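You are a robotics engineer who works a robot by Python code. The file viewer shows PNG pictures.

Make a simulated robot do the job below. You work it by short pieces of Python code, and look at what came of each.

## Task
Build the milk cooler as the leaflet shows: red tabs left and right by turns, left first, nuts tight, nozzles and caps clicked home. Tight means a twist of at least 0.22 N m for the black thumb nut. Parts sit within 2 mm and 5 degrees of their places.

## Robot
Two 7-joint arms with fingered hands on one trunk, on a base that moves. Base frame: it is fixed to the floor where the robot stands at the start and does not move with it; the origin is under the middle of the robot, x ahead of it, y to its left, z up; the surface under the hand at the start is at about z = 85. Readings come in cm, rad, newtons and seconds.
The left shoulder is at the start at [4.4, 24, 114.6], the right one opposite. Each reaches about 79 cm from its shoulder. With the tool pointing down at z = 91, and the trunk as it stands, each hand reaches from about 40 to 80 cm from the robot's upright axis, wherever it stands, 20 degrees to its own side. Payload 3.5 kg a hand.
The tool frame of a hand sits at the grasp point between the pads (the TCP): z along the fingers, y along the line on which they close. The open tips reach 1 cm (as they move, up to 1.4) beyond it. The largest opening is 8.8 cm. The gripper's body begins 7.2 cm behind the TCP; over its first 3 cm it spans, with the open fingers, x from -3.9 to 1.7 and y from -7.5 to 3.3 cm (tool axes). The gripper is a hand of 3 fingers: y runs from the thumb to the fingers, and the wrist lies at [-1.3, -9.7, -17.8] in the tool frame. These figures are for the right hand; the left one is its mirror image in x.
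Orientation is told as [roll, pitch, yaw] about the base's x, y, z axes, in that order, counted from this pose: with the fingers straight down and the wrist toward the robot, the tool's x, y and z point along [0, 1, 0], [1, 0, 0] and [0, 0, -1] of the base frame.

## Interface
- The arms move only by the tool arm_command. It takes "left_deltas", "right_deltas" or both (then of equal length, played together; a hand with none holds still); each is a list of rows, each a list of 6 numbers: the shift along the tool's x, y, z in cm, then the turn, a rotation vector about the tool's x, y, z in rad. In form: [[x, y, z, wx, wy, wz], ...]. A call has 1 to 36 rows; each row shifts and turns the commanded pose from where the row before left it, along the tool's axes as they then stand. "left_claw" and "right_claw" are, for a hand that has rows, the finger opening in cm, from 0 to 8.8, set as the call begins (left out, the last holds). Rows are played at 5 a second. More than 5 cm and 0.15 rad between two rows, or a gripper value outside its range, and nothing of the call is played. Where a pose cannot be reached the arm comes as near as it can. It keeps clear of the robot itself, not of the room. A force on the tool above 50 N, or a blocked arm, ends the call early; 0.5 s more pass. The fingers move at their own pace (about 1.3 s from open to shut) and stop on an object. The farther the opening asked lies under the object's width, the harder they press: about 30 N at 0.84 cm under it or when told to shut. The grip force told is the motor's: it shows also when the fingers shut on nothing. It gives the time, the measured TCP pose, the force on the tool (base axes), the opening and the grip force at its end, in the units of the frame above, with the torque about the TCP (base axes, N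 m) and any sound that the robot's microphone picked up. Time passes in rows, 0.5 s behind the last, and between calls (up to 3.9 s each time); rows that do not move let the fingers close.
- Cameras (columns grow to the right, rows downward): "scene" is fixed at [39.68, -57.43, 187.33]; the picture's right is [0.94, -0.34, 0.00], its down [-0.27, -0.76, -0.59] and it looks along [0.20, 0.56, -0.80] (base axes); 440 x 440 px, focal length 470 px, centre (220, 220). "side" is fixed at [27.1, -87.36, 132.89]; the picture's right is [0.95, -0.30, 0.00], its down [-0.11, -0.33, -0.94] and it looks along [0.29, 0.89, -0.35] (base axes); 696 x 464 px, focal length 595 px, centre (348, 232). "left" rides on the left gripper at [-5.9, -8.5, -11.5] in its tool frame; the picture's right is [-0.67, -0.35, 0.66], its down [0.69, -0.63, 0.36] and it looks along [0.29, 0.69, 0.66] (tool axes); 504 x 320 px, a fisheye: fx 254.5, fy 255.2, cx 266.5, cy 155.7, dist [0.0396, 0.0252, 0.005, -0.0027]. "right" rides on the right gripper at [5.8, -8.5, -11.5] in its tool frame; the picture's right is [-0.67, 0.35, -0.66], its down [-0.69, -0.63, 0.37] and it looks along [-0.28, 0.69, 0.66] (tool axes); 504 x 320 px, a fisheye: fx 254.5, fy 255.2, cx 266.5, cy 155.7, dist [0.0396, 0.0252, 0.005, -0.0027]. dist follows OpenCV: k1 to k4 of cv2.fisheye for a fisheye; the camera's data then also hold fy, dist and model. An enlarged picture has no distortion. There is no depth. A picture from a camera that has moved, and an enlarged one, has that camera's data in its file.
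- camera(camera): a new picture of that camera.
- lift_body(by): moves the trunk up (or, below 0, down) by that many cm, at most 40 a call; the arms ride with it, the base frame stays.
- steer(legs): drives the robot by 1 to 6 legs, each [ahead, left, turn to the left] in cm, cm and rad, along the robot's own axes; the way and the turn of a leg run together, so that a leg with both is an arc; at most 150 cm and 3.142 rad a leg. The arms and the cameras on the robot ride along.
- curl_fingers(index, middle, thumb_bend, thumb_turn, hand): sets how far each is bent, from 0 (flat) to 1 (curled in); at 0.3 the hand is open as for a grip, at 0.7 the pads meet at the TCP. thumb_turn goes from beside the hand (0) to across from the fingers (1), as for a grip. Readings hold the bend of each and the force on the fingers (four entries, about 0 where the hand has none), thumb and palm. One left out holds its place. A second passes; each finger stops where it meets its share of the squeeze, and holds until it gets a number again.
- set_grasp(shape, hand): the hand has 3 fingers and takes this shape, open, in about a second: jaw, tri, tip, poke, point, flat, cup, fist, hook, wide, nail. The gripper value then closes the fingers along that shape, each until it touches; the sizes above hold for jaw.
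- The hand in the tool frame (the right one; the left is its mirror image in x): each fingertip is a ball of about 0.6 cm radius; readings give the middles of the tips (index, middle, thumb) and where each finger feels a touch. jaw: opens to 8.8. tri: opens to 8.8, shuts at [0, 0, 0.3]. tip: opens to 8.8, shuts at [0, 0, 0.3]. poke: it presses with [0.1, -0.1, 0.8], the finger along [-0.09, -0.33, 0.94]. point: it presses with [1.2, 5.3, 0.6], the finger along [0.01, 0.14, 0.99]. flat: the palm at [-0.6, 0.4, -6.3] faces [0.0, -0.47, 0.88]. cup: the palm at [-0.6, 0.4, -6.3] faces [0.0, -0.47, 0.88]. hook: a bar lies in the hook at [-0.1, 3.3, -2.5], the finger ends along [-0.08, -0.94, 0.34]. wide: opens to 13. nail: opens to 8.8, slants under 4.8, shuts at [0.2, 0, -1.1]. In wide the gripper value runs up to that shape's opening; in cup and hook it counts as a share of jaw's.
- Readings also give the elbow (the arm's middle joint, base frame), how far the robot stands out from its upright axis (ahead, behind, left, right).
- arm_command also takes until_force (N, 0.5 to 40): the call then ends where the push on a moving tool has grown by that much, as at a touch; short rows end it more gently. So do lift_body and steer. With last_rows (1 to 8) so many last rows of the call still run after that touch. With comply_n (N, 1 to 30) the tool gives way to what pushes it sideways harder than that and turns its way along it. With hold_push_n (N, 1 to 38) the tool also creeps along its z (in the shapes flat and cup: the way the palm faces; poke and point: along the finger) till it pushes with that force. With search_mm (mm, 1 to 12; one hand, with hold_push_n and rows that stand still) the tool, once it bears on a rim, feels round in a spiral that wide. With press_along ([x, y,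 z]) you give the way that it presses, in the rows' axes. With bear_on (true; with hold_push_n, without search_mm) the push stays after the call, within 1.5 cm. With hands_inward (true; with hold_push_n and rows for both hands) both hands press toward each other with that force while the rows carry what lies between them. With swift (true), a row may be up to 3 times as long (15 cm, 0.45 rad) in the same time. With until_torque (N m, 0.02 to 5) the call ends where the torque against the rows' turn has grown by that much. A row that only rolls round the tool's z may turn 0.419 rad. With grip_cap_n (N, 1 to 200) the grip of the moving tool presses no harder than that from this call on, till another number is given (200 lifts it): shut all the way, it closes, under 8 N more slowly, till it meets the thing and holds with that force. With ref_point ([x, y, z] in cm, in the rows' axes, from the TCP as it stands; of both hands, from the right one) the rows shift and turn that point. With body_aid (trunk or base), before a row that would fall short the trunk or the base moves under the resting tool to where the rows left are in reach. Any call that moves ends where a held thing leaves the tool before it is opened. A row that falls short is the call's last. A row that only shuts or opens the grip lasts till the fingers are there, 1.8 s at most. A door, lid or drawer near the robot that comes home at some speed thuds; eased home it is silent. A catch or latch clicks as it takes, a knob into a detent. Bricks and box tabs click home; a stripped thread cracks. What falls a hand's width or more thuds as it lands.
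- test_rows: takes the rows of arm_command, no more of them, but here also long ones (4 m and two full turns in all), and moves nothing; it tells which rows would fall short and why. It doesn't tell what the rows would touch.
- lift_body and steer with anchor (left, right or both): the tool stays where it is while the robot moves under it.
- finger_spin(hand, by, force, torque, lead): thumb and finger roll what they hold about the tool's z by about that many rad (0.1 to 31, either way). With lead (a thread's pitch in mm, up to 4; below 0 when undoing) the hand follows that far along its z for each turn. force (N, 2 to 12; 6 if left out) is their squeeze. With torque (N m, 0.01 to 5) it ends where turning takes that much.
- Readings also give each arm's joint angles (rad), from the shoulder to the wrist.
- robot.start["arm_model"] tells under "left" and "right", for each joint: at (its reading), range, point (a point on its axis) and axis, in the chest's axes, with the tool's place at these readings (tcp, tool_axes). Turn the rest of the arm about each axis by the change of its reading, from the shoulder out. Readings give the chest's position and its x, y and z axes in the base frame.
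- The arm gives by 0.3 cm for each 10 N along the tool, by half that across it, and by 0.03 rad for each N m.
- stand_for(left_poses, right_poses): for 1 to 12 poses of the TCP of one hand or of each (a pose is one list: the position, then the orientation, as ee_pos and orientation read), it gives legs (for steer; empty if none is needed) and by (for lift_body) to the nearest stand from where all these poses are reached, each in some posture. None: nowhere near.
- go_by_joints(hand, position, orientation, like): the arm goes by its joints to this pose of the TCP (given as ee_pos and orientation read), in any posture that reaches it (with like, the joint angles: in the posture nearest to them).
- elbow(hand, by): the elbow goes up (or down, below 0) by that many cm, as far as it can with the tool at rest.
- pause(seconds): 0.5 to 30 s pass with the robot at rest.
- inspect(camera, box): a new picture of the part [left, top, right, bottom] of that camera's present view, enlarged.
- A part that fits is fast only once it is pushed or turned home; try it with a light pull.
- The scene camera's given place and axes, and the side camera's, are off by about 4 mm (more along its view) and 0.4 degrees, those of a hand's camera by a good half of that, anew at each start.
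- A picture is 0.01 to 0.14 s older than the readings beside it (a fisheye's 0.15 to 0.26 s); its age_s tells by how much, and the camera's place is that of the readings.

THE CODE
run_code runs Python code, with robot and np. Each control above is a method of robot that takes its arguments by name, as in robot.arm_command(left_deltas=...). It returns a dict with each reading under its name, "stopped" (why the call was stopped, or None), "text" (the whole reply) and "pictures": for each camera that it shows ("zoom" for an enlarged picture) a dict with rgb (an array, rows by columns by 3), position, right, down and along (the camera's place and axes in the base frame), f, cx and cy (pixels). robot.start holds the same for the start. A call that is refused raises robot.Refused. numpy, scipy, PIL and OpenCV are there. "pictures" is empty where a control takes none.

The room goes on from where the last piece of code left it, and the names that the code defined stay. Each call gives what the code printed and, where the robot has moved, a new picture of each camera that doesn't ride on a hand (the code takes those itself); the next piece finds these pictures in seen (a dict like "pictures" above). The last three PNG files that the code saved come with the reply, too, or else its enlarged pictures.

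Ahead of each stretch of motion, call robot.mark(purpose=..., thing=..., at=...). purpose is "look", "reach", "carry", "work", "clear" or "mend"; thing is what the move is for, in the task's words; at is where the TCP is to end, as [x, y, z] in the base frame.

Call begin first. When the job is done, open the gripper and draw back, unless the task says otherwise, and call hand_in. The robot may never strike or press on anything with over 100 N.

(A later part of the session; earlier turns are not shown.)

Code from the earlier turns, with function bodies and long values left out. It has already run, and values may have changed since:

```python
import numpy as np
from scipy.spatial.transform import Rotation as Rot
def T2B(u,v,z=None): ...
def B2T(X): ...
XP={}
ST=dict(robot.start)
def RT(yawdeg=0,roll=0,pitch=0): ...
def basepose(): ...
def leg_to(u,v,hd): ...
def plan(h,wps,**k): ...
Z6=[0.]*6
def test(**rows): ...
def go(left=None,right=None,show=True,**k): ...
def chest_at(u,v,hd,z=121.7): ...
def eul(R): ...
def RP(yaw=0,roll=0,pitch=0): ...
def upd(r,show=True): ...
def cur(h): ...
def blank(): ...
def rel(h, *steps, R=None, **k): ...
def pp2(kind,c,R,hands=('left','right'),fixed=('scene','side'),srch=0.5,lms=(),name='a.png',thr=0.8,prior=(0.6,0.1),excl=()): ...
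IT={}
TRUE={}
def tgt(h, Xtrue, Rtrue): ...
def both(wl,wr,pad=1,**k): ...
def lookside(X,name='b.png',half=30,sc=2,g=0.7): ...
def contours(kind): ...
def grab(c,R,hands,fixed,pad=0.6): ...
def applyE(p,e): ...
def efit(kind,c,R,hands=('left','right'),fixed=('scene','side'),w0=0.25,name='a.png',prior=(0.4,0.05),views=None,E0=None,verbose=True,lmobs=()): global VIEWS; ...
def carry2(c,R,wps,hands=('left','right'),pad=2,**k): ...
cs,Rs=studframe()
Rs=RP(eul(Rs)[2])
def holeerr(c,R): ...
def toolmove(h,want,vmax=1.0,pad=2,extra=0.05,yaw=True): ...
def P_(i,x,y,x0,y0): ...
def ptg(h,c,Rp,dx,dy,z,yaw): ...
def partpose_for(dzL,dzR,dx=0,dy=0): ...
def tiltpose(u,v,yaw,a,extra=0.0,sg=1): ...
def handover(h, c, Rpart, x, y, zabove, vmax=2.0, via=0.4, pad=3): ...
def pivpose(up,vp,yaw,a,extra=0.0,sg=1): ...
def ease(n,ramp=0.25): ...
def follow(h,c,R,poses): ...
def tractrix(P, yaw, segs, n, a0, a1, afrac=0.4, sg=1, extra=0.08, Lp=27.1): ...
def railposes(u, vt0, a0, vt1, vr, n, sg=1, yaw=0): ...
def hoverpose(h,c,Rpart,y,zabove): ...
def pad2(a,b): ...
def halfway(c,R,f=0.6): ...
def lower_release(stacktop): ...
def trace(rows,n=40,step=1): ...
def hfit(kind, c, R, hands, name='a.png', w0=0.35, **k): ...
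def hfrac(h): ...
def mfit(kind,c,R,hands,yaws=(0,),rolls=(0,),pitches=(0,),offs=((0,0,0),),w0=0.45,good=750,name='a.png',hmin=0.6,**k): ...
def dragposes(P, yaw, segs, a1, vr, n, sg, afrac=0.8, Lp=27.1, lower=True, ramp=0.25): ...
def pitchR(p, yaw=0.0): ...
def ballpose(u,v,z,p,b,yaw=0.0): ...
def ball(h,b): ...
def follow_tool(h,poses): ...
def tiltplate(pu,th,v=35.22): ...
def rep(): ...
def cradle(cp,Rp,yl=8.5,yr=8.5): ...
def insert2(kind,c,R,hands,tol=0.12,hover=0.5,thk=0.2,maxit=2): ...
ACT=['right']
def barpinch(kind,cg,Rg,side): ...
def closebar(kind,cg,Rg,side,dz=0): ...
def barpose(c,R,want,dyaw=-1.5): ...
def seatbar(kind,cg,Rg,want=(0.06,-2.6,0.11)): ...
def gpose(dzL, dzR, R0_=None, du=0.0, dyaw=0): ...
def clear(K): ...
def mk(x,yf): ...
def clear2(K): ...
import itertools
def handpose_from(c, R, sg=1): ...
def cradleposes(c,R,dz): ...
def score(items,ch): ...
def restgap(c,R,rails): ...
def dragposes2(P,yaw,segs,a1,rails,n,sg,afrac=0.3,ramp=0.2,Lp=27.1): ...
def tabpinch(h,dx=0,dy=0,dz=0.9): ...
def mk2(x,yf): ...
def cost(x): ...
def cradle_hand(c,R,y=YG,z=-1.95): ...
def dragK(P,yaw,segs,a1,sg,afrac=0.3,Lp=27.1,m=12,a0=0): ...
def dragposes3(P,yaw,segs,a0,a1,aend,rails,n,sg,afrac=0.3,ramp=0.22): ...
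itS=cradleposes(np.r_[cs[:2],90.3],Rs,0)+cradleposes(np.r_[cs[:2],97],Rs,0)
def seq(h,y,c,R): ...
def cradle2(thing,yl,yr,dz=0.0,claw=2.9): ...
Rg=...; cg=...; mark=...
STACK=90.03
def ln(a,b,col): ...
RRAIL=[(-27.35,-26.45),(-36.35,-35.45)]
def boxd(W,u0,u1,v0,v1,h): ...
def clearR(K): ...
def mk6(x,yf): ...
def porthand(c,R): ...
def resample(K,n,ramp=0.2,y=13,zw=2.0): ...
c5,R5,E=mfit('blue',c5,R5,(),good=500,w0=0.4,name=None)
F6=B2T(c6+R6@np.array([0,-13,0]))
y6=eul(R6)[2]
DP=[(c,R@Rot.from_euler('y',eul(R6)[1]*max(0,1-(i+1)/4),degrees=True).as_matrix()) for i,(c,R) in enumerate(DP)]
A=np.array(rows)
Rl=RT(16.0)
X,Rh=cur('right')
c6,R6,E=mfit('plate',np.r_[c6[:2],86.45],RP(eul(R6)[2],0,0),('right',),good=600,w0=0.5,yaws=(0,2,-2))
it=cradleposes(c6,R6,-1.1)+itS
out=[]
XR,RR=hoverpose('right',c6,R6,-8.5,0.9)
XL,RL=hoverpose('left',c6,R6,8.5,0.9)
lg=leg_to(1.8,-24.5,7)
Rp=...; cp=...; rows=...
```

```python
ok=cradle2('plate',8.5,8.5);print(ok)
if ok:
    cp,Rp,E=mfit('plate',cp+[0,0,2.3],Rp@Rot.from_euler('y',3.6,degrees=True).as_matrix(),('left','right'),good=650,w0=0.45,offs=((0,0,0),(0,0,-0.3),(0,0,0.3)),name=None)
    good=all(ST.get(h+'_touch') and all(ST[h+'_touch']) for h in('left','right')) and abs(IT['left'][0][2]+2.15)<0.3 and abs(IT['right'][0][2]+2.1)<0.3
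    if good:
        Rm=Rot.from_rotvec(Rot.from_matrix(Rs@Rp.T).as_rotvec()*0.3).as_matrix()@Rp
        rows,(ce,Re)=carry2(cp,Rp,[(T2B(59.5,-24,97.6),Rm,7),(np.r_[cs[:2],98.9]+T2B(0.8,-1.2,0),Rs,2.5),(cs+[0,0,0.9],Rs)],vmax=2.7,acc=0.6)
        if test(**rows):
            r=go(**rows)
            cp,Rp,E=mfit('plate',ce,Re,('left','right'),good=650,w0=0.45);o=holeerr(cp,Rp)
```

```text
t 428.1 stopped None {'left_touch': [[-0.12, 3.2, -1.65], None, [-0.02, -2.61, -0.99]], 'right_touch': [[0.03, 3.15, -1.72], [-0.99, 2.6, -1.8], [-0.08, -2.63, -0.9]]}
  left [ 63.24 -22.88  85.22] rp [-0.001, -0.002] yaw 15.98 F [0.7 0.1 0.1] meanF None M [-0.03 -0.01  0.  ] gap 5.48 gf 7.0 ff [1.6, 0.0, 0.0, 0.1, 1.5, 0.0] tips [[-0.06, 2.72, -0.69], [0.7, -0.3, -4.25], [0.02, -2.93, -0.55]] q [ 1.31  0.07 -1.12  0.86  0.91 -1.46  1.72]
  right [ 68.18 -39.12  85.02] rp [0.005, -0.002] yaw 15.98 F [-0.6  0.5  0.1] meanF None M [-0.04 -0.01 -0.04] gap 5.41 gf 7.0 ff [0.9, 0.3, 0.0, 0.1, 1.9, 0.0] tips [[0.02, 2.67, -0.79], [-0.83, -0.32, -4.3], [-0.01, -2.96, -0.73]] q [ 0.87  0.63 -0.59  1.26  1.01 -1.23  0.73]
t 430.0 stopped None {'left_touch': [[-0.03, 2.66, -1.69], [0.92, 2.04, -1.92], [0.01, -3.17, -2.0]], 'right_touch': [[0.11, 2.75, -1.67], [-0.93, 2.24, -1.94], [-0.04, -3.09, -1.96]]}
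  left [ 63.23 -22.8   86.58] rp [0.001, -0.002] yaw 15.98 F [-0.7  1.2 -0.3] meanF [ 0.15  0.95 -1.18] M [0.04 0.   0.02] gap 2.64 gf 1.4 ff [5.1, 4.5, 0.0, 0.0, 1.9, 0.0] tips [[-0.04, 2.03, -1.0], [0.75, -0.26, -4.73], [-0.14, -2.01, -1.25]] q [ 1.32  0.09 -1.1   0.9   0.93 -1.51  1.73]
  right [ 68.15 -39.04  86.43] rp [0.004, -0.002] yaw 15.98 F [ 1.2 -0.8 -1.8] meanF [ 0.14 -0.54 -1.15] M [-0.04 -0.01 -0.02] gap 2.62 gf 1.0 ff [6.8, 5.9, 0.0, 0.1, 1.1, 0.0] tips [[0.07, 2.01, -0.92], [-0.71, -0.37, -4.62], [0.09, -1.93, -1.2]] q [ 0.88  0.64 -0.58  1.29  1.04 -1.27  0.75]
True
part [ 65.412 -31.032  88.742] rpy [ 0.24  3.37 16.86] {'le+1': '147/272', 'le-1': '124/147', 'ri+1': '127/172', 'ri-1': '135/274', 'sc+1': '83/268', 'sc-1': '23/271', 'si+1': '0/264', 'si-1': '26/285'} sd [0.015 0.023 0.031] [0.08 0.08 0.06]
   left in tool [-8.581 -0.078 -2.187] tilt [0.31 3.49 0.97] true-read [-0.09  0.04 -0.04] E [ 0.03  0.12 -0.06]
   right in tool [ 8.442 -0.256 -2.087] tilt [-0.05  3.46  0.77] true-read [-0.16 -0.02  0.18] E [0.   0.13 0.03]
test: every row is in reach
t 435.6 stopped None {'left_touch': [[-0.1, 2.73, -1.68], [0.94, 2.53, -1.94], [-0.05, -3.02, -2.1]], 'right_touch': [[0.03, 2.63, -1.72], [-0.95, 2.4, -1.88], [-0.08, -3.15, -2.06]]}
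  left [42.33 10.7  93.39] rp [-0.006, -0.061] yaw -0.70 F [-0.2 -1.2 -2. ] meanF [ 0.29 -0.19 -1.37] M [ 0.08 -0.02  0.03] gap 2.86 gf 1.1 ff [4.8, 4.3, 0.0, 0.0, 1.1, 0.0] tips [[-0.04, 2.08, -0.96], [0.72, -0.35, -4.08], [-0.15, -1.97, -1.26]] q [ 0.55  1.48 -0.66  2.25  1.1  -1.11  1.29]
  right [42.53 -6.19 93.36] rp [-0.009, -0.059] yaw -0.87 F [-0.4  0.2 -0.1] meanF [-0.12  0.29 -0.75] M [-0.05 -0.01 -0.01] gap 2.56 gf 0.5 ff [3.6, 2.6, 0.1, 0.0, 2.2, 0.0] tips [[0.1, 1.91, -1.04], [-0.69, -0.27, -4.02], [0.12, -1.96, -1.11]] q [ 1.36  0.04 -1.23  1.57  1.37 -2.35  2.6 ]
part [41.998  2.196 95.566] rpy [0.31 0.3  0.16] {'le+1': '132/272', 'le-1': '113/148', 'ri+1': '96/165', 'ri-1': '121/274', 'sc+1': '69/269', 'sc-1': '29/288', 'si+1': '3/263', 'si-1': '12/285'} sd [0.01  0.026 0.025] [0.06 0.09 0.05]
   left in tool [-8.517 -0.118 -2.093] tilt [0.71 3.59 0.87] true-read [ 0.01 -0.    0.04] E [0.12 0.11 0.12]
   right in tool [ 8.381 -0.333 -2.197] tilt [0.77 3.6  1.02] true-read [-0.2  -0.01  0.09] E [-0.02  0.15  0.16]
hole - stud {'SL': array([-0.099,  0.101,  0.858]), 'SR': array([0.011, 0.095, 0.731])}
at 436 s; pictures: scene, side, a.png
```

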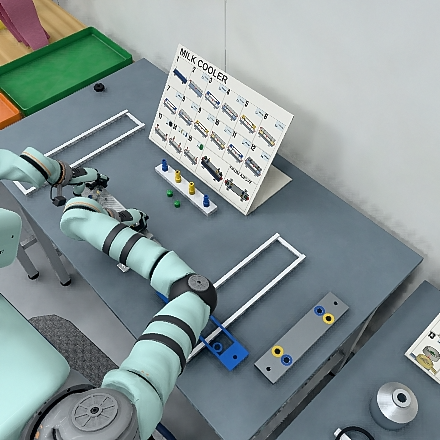

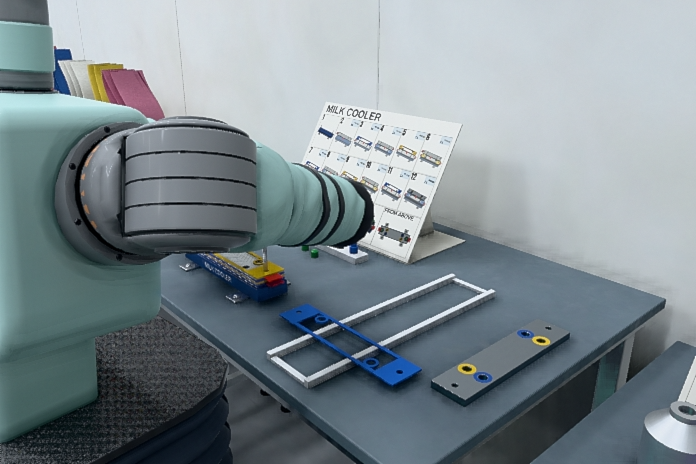

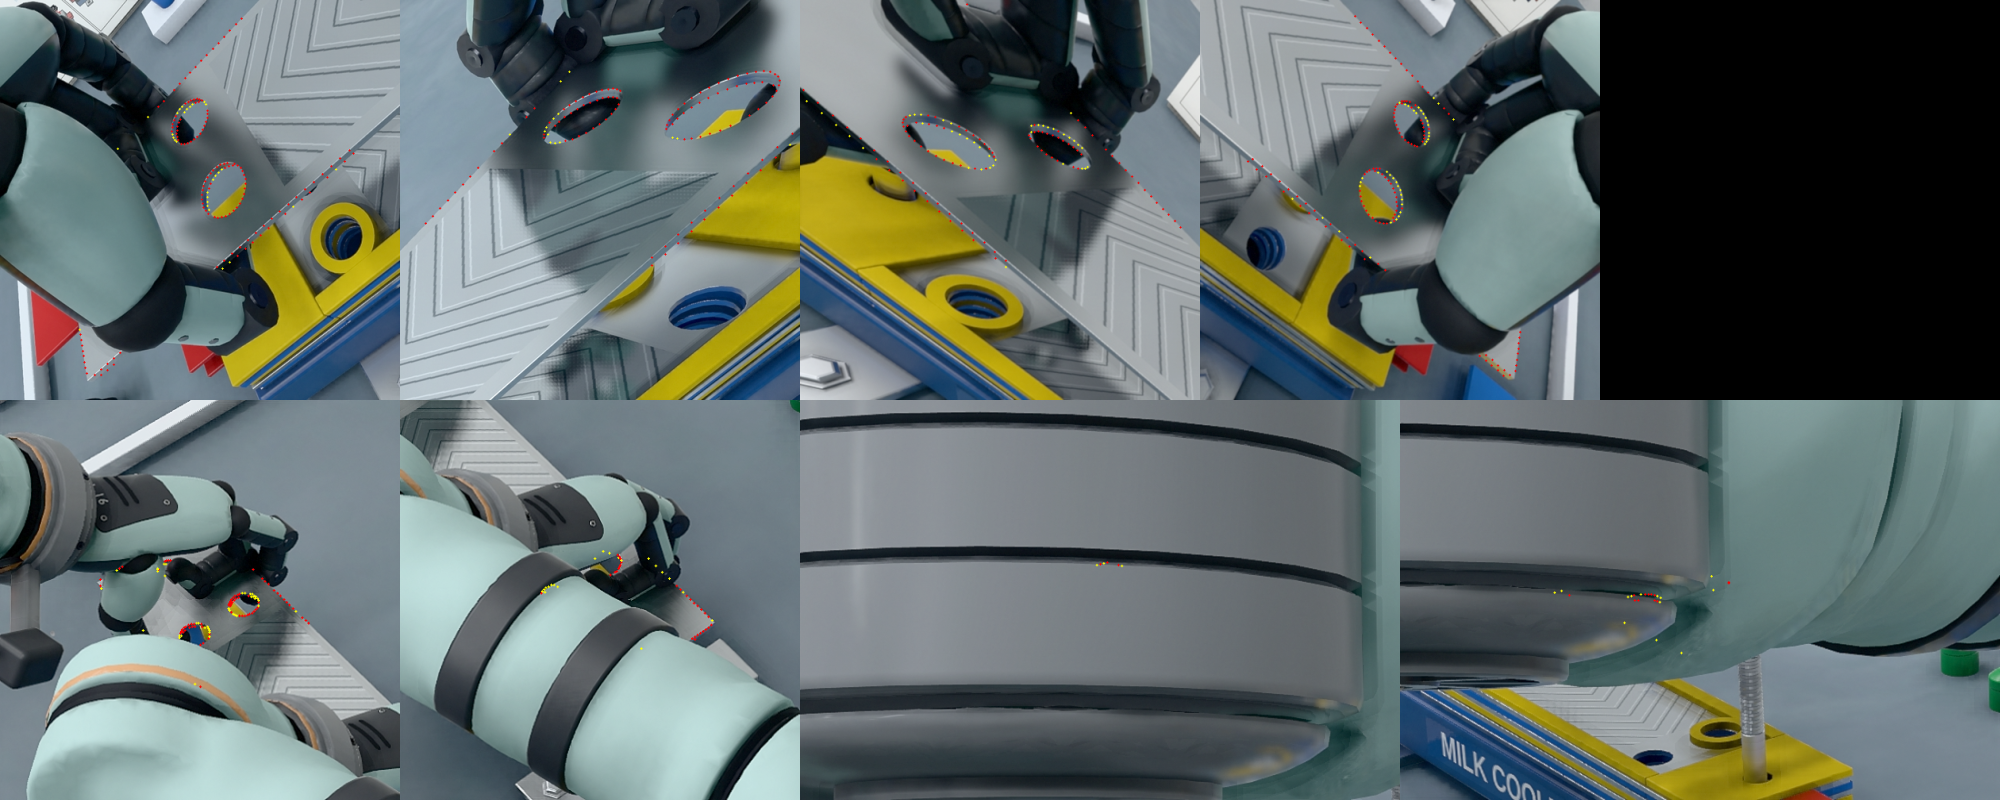

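```python
cY2s,RY2s=cg.copy(),Rg.copy()
def crosscheck(kind,c,R,refkind,cref,Rref,hands=('left','right')):
    T0={h:TRUE[h] for h in hands};I0=dict(IT)
    c2,R2,E2=mfit(refkind,cref,Rref,hands,good=10,w0=0.35,name='b.png',hmin=0)
    out=[]
    for h in hands:
        X,Rh=T0[h];t=Rh.T@(c-X);Ri=Rh.T@R
        X2,Rh2=TRUE[h]
        # re-express through the reference's known pose
        Rc=Rref@R2.T;Xn=cref+Rc@(X2-c2);Rn=Rc@Rh2
        ch,Rhh=Xn+Rn@t,Rn@Ri;print(h,end=' ');holeerr(ch,Rhh);out.append((ch,Rhh))
    for h in hands: TRUE[h]=T0[h]
    IT.update(I0);return out
o2=crosscheck('plate',cp,Rp,'yellow',cY2s,RY2s)
```

```text
part [41.95   1.972 90.134] rpy [0.23 0.07 0.11] {'le+1': '80/241', 'le-1': '31/139', 'ri+1': '60/203', 'ri-1': '63/244', 'sc+1': '6/240', 'sc-1': '4/280', 'si+1': '15/232', 'si-1': '176/275'} sd [0.013 0.04  0.02 ] [0.07 0.14 0.05]
   left in tool [-8.626 -0.49   3.218] tilt [0.62 3.35 0.85] true-read [ 0.04 -0.09 -0.07] E [0.15 0.03 0.01]
   right in tool [ 8.35  -0.716  3.052] tilt [0.69 3.38 0.95] true-read [-0.16 -0.17 -0.08] E [ 0.02 -0.01 -0.01]
left hole - stud {'SL': array([0.029, 0.128, 0.592]), 'SR': array([0.175, 0.121, 0.565])}
right hole - stud {'SL': array([0.03 , 0.055, 0.53 ]), 'SR': array([0.195, 0.049, 0.505])}
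at 436 s; pictures: b.png
```

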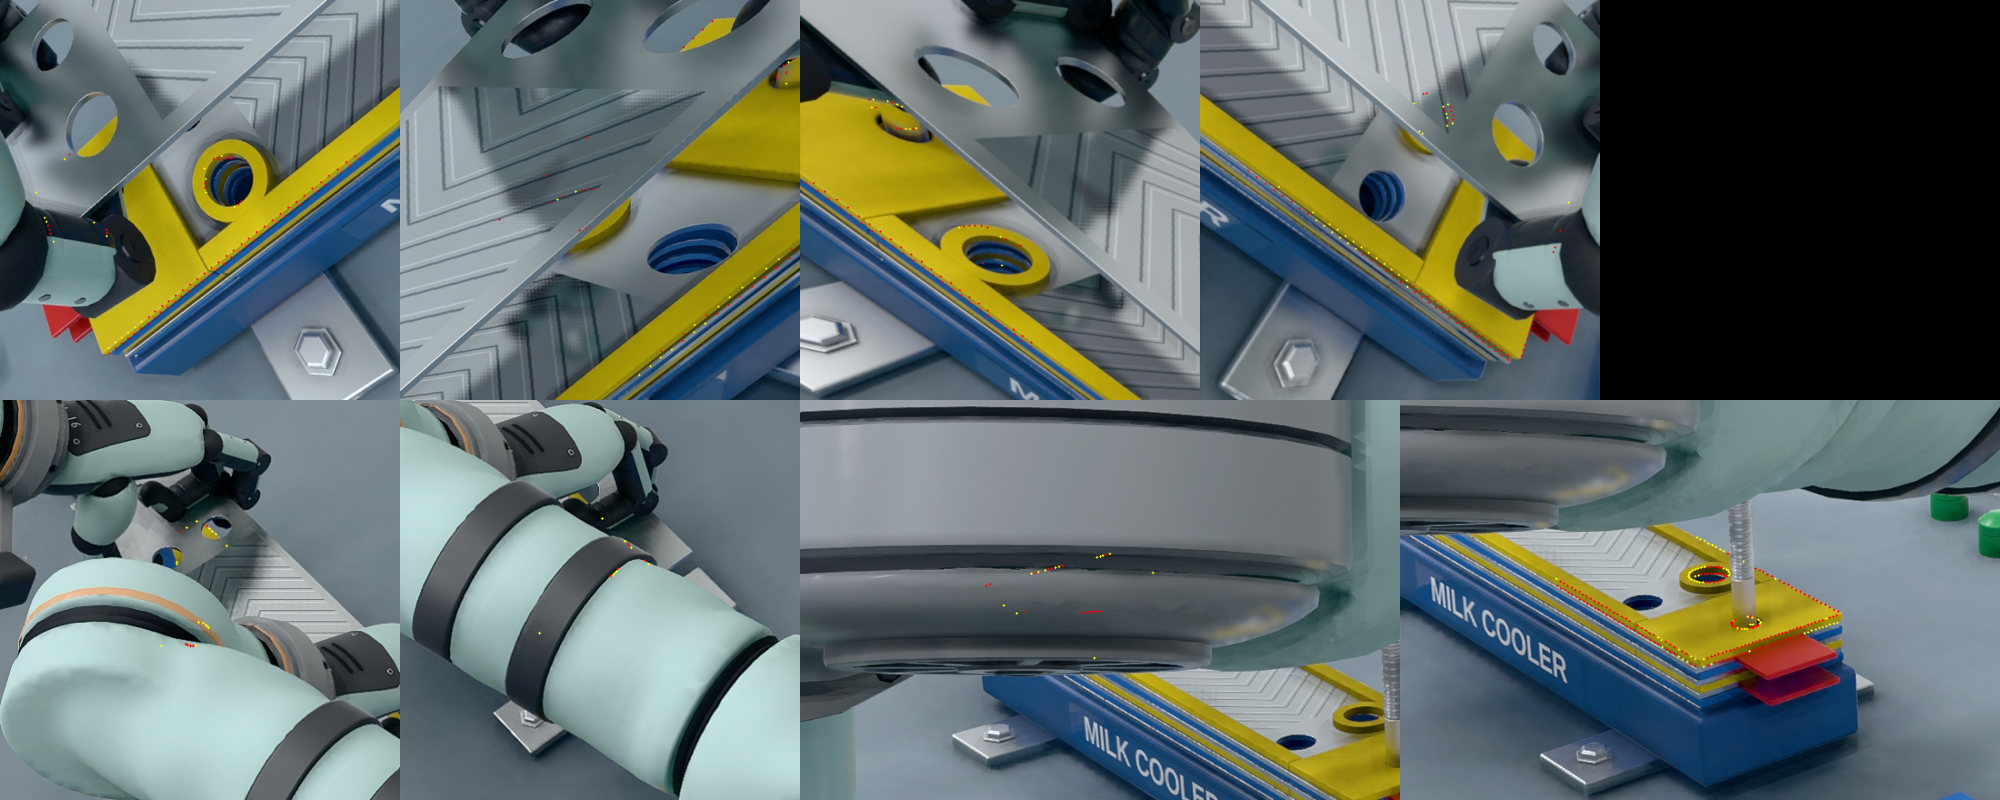

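```python
sh=T2B(0.06,0,-0.1)
for h in('left','right'): TRUE[h]=(TRUE[h][0]+sh,TRUE[h][1])
cp=cp+sh;holeerr(cp,Rp)
c1,R1=halfway(cp,Rp,0.7)
rows,(ce,Re)=carry2(cp,Rp,[(c1+[0,0,0.42],R1,0.05),(c1-[0,0,0.9],R1)],vmax=0.3,acc=0.35,pad=2)
r=go(**rows,until_force=3.5)
cp,Rp,E=mfit('plate',ce,Re,('left','right'),good=600,w0=0.35,offs=((0,0,0),(0,0,0.6)),rolls=(0,3,-3));o=holeerr(cp,Rp)
```

```text
hole - stud {'SL': array([-0.039,  0.101,  0.758]), 'SR': array([0.071, 0.095, 0.631])}
t 437.4 stopped None {'left_touch': [[-0.06, 2.72, -1.77], [1.02, 2.53, -1.87], [0.08, -3.08, -1.99]], 'right_touch': [[0.01, 2.67, -1.69], [-0.99, 2.28, -1.82], [-0.07, -3.04, -2.1]]}
  left [42.51 10.6  92.06] rp [-0.012, -0.066] yaw -1.10 F [ 0.  -0.4 -1.9] meanF [ 0.54  0.2  -1.66] M [ 0.09 -0.02  0.  ] gap 2.86 gf 0.5 ff [5.4, 5.0, 0.1, 0.0, 1.2, 0.0] tips [[-0.04, 2.08, -0.96], [0.72, -0.35, -4.08], [-0.15, -1.97, -1.26]] q [ 0.52  1.46 -0.67  2.23  1.04 -1.08  1.28]
  right [42.5  -6.27 91.83] rp [-0.009, -0.066] yaw -1.15 F [ 0.   0.5 -1.5] meanF [-0.14  0.06 -0.45] M [-0.04  0.02 -0.02] gap 2.56 gf 0.3 ff [3.4, 2.4, 0.0, 0.0, 1.9, 0.0] tips [[0.1, 1.91, -1.04], [-0.69, -0.27, -4.02], [0.12, -1.96, -1.11]] q [ 1.34  0.03 -1.26  1.56  1.32 -2.32  2.59]
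part [41.978  2.138 93.98 ] rpy [ 0.54 -0.2  -0.21] {'le+1': '135/272', 'le-1': '114/148', 'ri+1': '111/163', 'ri-1': '126/274', 'sc+1': '86/269', 'sc-1': '38/288', 'si+1': '2/263', 'si-1': '53/287'} sd [0.008 0.022 0.021] [0.06 0.09 0.05]
   left in tool [-8.539 -0.104 -2.007] tilt [1.3  3.44 1.06] true-read [-0.11  0.05 -0.18] E [0.04 0.06 0.05]
   right in tool [ 8.404 -0.33  -2.253] tilt [1.06 3.69 1.04] true-read [-0.22 -0.03 -0.01] E [-0.03  0.09  0.1 ]
hole - stud {'SL': array([-0.044,  0.043, -0.682]), 'SR': array([-0.082,  0.038, -0.901])}
at 437 s; pictures: scene, side, a.png
```

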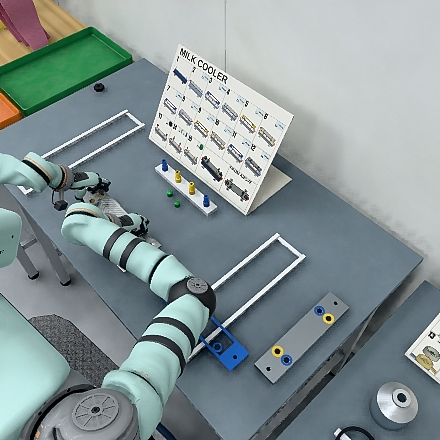

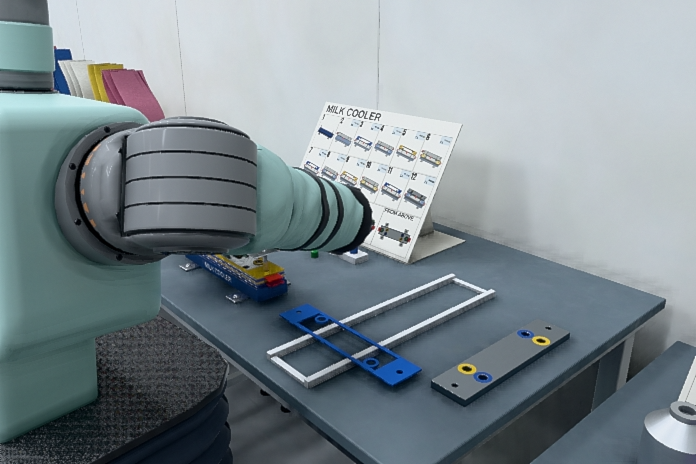

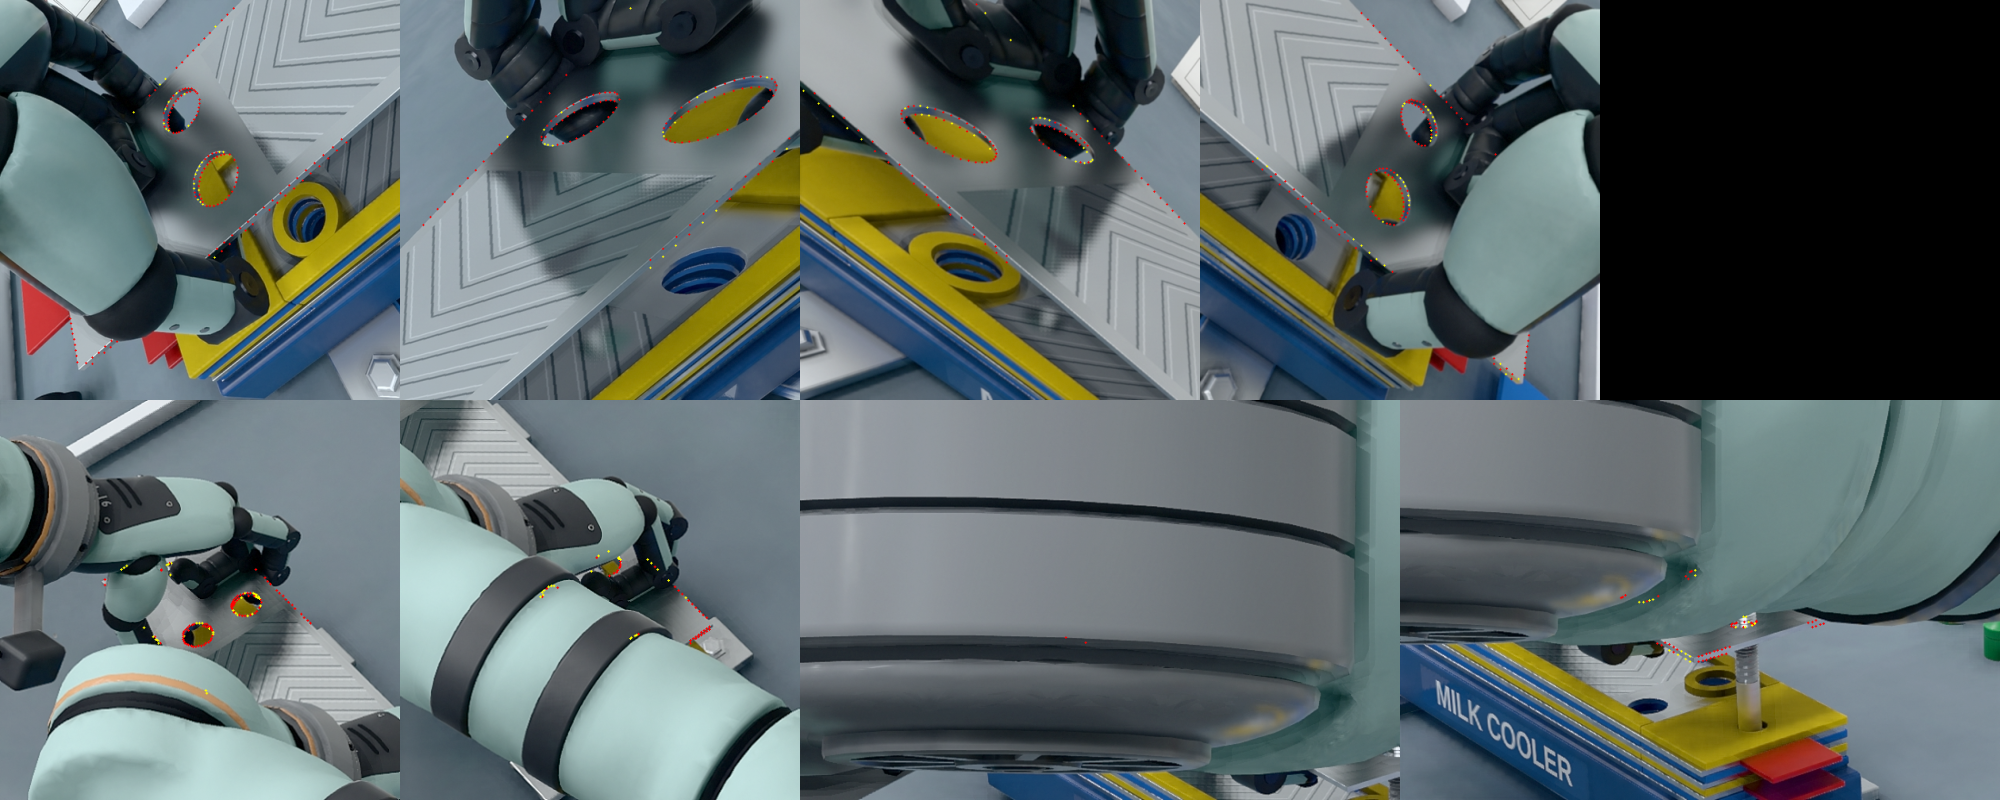

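```python
r=lower_release(STACK)
cp,Rp,E=mfit('plate',np.r_[cs[:2],STACK+0.2],Rs,('left','right'),good=600,w0=0.35);o=holeerr(cp,Rp)
cC=(XP['CF']+XP['CN'])/2;print(B2T(cC))
itB=cradleposes(c5,R5,-1.1)+itS
itC=[('right',cC+[0,0,-0.3],RT(90)),('right',T2B(50,-30,98),RT(50)),('right',np.r_[cs[:2],98],RT(0)),('right',np.r_[cs[:2],91.5],RT(0))]
out=[]
for u,v,hd,z in itertools.product((-7,-4,-1,2),(-8,-12,-16,-20),(-8,0,8,16),(122,118)):
    ch=chest_at(u,v,hd,z);mB=score(itB,ch);mC=score(itC,ch);out.append((round(float(min(mB+mC)),2),round(float(min(mB)),2),round(float(min(mC)),2),u,v,hd,z,np.round(mB+mC,2).tolist()))
[print(o) for o in sorted(out,reverse=True)[:8]];print()
[print(o) for o in sorted(out,key=lambda o:-o[2])[:6]];
```

```text
t 438.4 stopped None {'left_touch': [[-0.08, 2.67, -1.65], [1.01, 2.46, -1.93], [-0.02, -3.06, -1.98]], 'right_touch': [[0.03, 2.72, -1.73], [-0.94, 2.34, -1.97], [-0.05, -3.2, -2.1]]}
  left [42.42 10.44 90.56] rp [-0.012, -0.064] yaw -0.98 F [ 0.6  1.5 -0.9] meanF None M [ 0.04 -0.03  0.05] gap 2.86 gf 1.3 ff [5.1, 4.7, 0.0, 0.1, 1.1, 0.0] tips [[-0.04, 2.08, -0.96], [0.72, -0.35, -4.08], [-0.15, -1.97, -1.26]] q [ 0.49  1.42 -0.68  2.21  0.99 -1.07  1.28]
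  right [42.51 -6.35 90.2 ] rp [-0.013, -0.069] yaw -1.15 F [-0.2 -1.2 -0.5] meanF None M [ 0.02  0.04 -0.04] gap 2.56 gf 0.3 ff [3.5, 2.4, 0.1, 0.1, 2.2, 0.0] tips [[0.1, 1.91, -1.04], [-0.69, -0.27, -4.02], [0.12, -1.96, -1.11]] q [ 1.32  0.03 -1.28  1.54  1.27 -2.27  2.57]
t 440.7 stopped None {}
  left [42.4  10.45 90.56] rp [-0.014, -0.064] yaw -1.10 F [-0.2  0.6 -0.2] meanF [-0.21 -0.11 -0.18] M [ 0.04  0.01 -0.01] gap 7.28 gf 0.0 ff [0.1, 0.0, 0.0, 0.0, 0.1, 0.0] tips [[0.04, 4.13, 0.31], [0.69, -0.27, -3.99], [-0.02, -4.26, 0.34]] q [ 0.49  1.42 -0.68  2.21  0.99 -1.06  1.28]
  right [42.5  -6.33 90.25] rp [-0.011, -0.069] yaw -1.15 F [-0.6 -0.2 -0.3] meanF [-0.14  0.02 -0.02] M [0.03 0.01 0.02] gap 7.19 gf 0.0 ff [0.1, 0.1, 0.0, 0.0, 0.0, 0.0] tips [[0.04, 4.25, 0.27], [-0.66, -0.3, -3.93], [-0.01, -4.25, 0.32]] q [ 1.32  0.03 -1.28  1.54  1.27 -2.27  2.57]
part [41.973  2.125 90.288] rpy [1.46 0.01 0.66] {'le+1': '34/271', 'le-1': '43/183', 'ri+1': '29/208', 'ri-1': '44/275', 'sc+1': '22/269', 'sc-1': '8/287', 'si+1': '20/266', 'si-1': '83/288'} sd [0.013 0.029 0.017] [0.09 0.16 0.06]
   left in tool [-8.275 -0.291  0.206] tilt [2.43 3.63 2.  ] true-read [ 0.04 -0.05 -0.17] E [ 0.05 -0.16  0.1 ]
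   right in tool [ 8.355 -0.681 -0.022] tilt [2.02 3.93 1.88] true-read [-0.02  0.09  0.13] E [ 0.11  0.15 -0.02]
hole - stud {'SL': array([-0.224,  0.025, -4.191]), 'SR': array([ 0.087,  0.028, -4.778])}
[ 56.13175804 -49.80535324  86.25585432]
(0.29, 0.29, 0.32, -4, -20, 16, 122, [0.31, 0.29, 0.74, 0.54, 0.65, 0.49, 0.32, 0.59, 0.51, 0.44])
(0.25, 0.25, 0.25, -7, -20, 16, 118, [0.34, 0.25, 0.76, 0.56, 0.7, 0.55, 0.25, 0.64, 0.55, 0.51])
(0.21, 0.21, 0.35, 2, -16, 8, 122, [0.41, 0.21, 0.35, 0.42, 0.26, 0.34, 0.48, 0.46, 0.4, 0.35])
(0.2, 0.2, 0.43, -1, -20, 16, 122, [0.37, 0.2, 0.61, 0.44, 0.52, 0.35, 0.54, 0.47, 0.49, 0.43])
(0.2, 0.2, 0.27, -1, -12, 8, 118, [0.21, 0.2, 0.33, 0.42, 0.27, 0.4, 0.27, 0.52, 0.45, 0.46])
(0.19, 0.29, 0.19, -1, -16, 8, 122, [0.4, 0.29, 0.46, 0.54, 0.37, 0.48, 0.19, 0.58, 0.42, 0.37])
(0.17, 0.17, 0.42, -1, -16, 8, 118, [0.44, 0.17, 0.34, 0.43, 0.28, 0.41, 0.45, 0.5, 0.43, 0.42])
(0.16, 0.16, 0.45, -4, -20, 16, 118, [0.4, 0.16, 0.62, 0.44, 0.56, 0.43, 0.45, 0.51, 0.53, 0.5])

(0.16, 0.16, 0.45, -4, -20, 16, 118, [0.4, 0.16, 0.62, 0.44, 0.56, 0.43, 0.45, 0.51, 0.53, 0.5])
(0.2, 0.2, 0.43, -1, -20, 16, 122, [0.37, 0.2, 0.61, 0.44, 0.52, 0.35, 0.54, 0.47, 0.49, 0.43])
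(0.17, 0.17, 0.42, -1, -16, 8, 118, [0.44, 0.17, 0.34, 0.43, 0.28, 0.41, 0.45, 0.5, 0.43, 0.42])
(0.12, 0.12, 0.41, -1, -16, 16, 122, [0.12, 0.22, 0.59, 0.43, 0.5, 0.33, 0.44, 0.47, 0.41, 0.47])
(0.15, 0.15, 0.4, -4, -16, 16, 118, [0.15, 0.18, 0.6, 0.42, 0.54, 0.4, 0.4, 0.51, 0.48, 0.49])
(0.07, 0.07, 0.39, -1, -20, 16, 118, [0.43, 0.07, 0.5, 0.31, 0.44, 0.32, 0.47, 0.39, 0.42, 0.44])
at 441 s; pictures: scene, side, a.png
```

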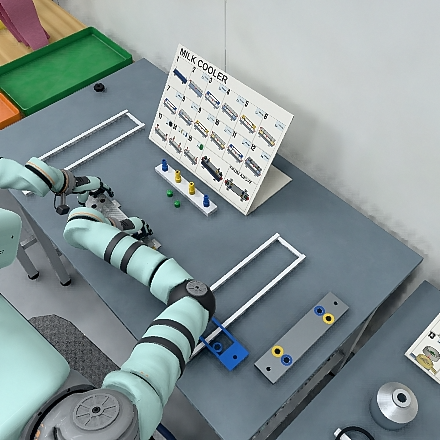

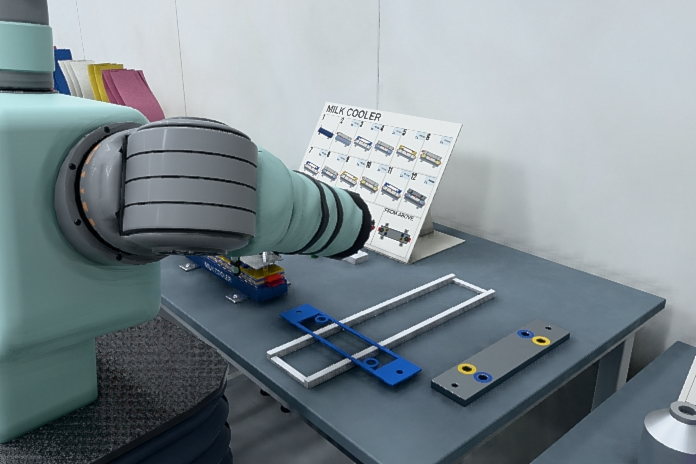

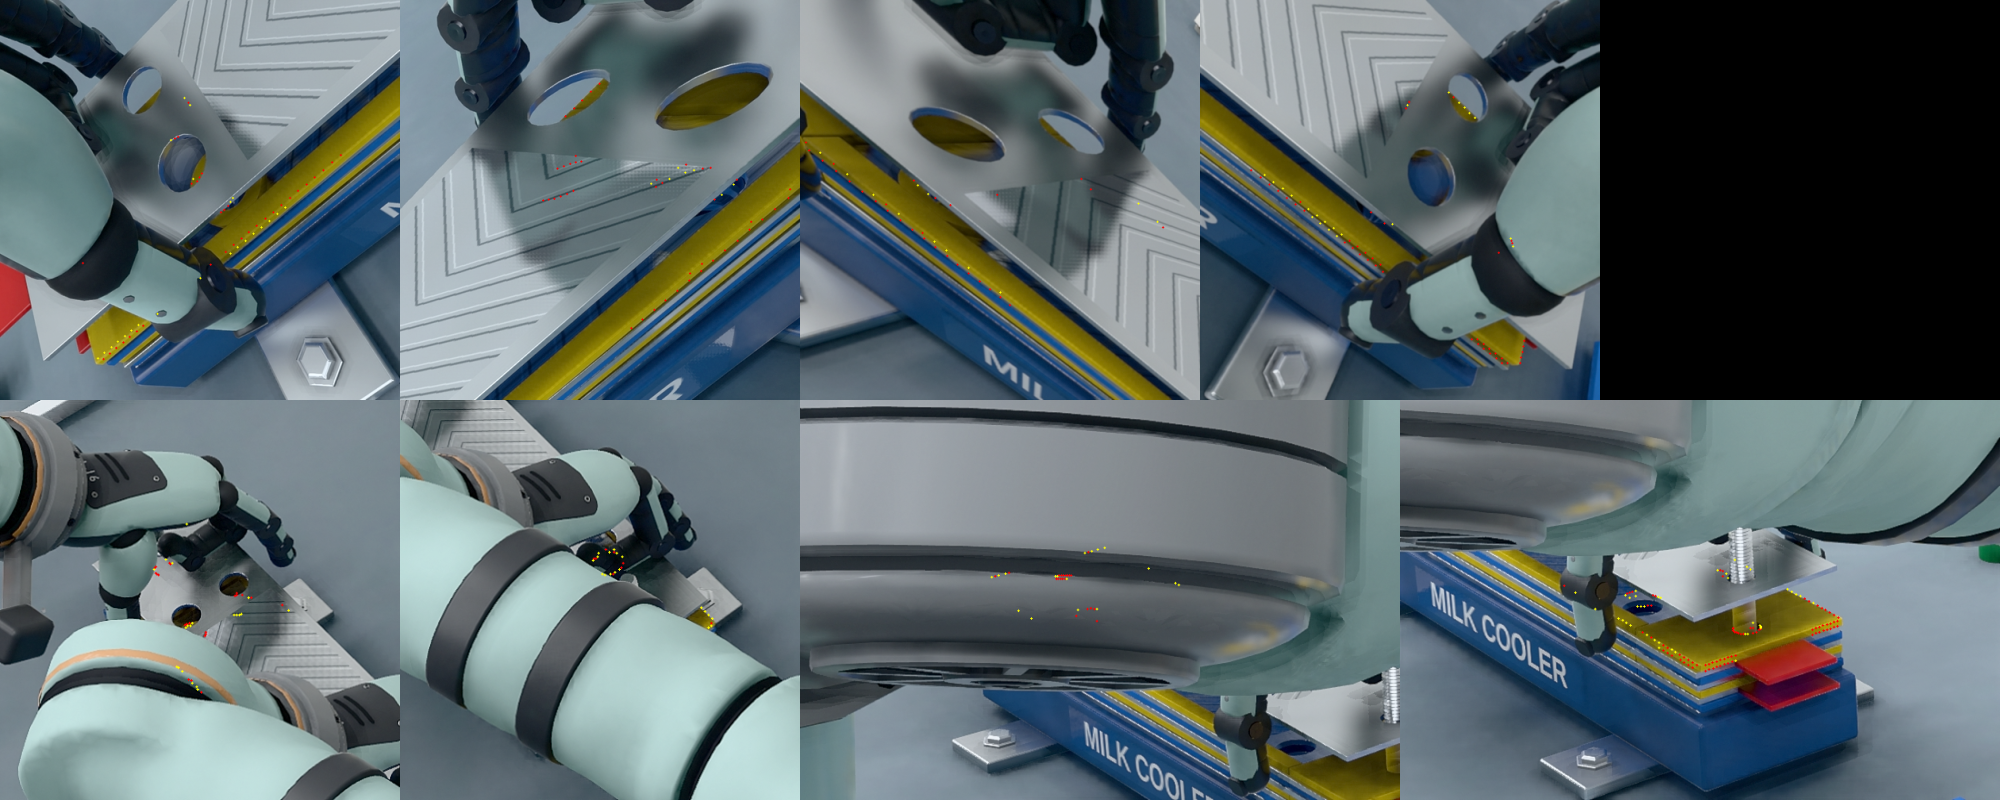

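```python
cp,Rp,E=mfit('plate',np.r_[cs[:2],91.9],Rs,('left','right'),good=600,w0=0.4,rolls=(0,1,-1),pitches=(0,4,-4));o=holeerr(cp,Rp)
lookside(XP['SR']-[0,0,3],half=16)
```

```text
part [41.945  2.043 91.934] rpy [-0.07 -2.14 -0.14] {'le+1': '156/272', 'le-1': '118/148', 'ri+1': '125/171', 'ri-1': '146/274', 'sc+1': '98/269', 'sc-1': '41/288', 'si+1': '10/264', 'si-1': '96/287'} sd [0.007 0.019 0.015] [0.05 0.08 0.04]
   left in tool [-8.537 -0.171 -1.484] tilt [0.83 1.5  1.17] true-read [ 0.01  0.1  -0.22] E [ 0.01 -0.01  0.05]
   right in tool [ 8.368 -0.459 -1.648] tilt [0.47 1.76 1.05] true-read [-0.16 -0.02  0.14] E [-0.02  0.05 -0.01]
hole - stud {'SL': array([-0.091, -0.052, -2.852]), 'SR': array([-0.102, -0.058, -2.824])}
at 441 s; pictures: a.png, b.png
```

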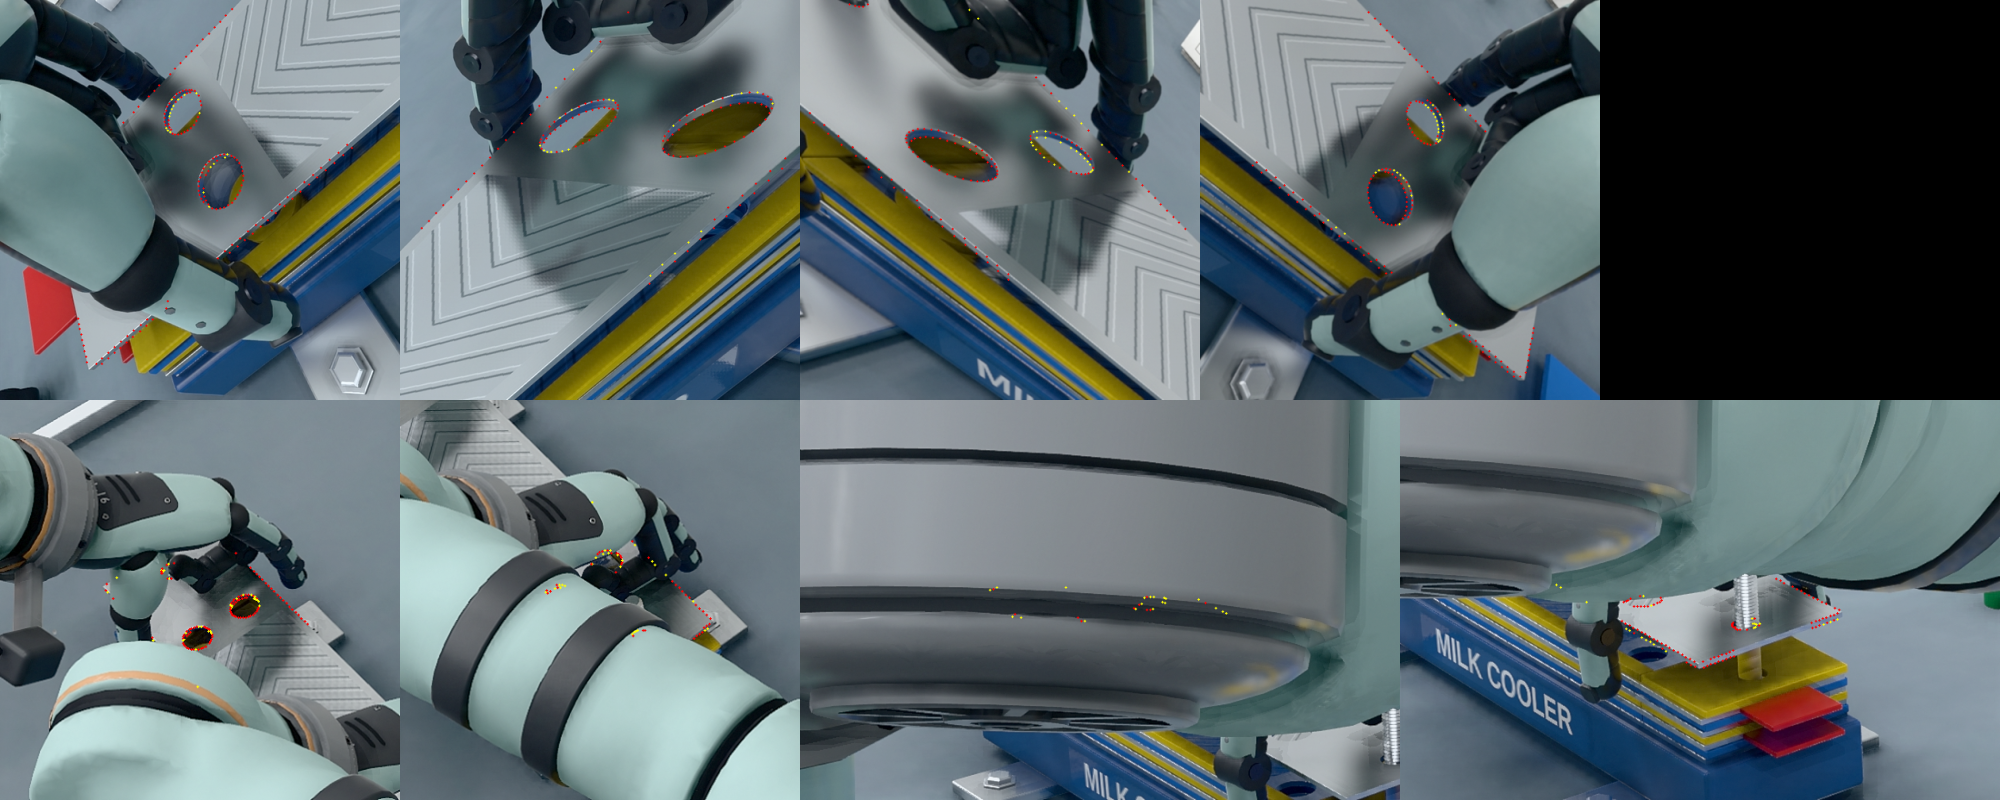

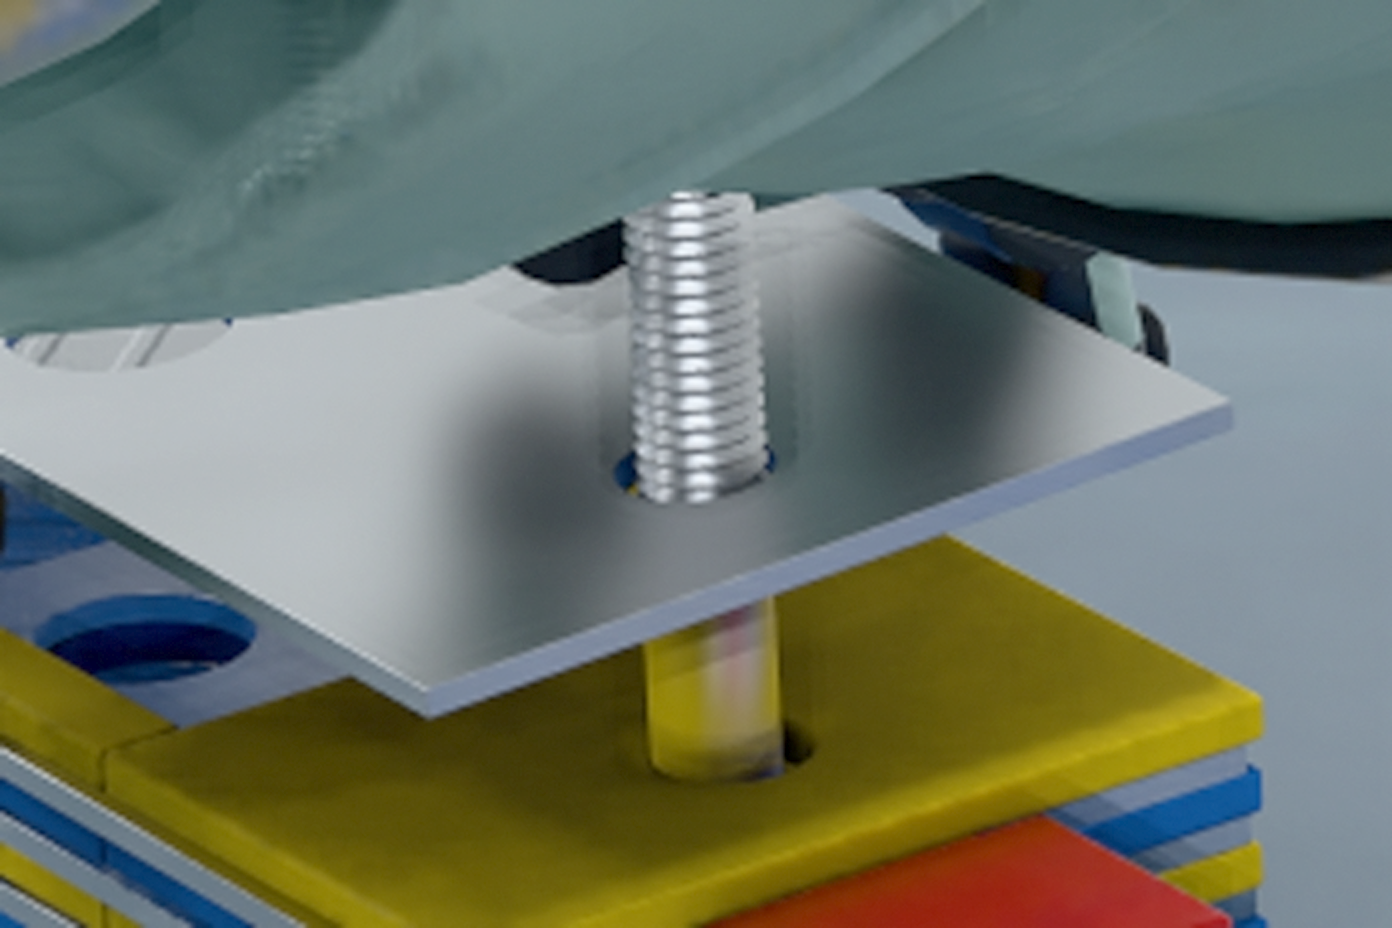

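```python
mark('work','plate',cur('right')[0]+T2B(0.5,0.1,2.15))
rl=rel('left',(0.15,0,1.9,0.3),(0.48,0,2.15),vmax=1.0,acc=0.5);rr=rel('right',(0.0,0,1.9,0.3),(0.18,0,2.15),vmax=1.0,acc=0.5)
r=go(**pad2(rl+[Z6],rr+[Z6]),until_force=3,show=False)
cp,Rp,E=mfit('plate',cp,Rp,('left','right'),good=600,w0=0.4,offs=((0,0,0),(0,0,-1.7)),name=None);o=holeerr(cp,Rp)
for h in('left','right'):
    Xt,Rt_=TRUE[h];b=Xt+Rt_@np.array(ST[h+'_fingertips'][2]);print(h,'thumb ball in plate frame',(Rp.T@(b-cp)).round(2),ST.get(h+'_touch'))
```

```text
part [41.934  2.022 91.958] rpy [ 0.01 -2.17 -0.11] {'le+1': '166/271', 'le-1': '139/153', 'ri+1': '179/230', 'ri-1': '160/274', 'sc+1': '83/269', 'sc-1': '26/288', 'si+1': '16/264', 'si-1': '153/287'} sd [0.007 0.021 0.014] [0.05 0.08 0.03]
   left in tool [-8.46  -0.732  0.713] tilt [0.81 1.6  1.19] true-read [-0.01  0.01 -0.1 ] E [ 0.15 -0.07 -0.02]
   right in tool [ 8.353 -0.711  0.506] tilt [0.57 1.58 1.09] true-read [-0.19 -0.05  0.02] E [-0.07  0.05  0.06]
hole - stud {'SL': array([-0.109, -0.073, -2.812]), 'SR': array([-0.106, -0.08 , -2.816])}
left thumb ball in plate frame [-3.36  8.52  0.16] None
right thumb ball in plate frame [-3.7  -8.29  0.17] None
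at 442 s; pictures: scene, side, 2125_zoom.png, 2126_zoom.png, 2127_zoom.png
```

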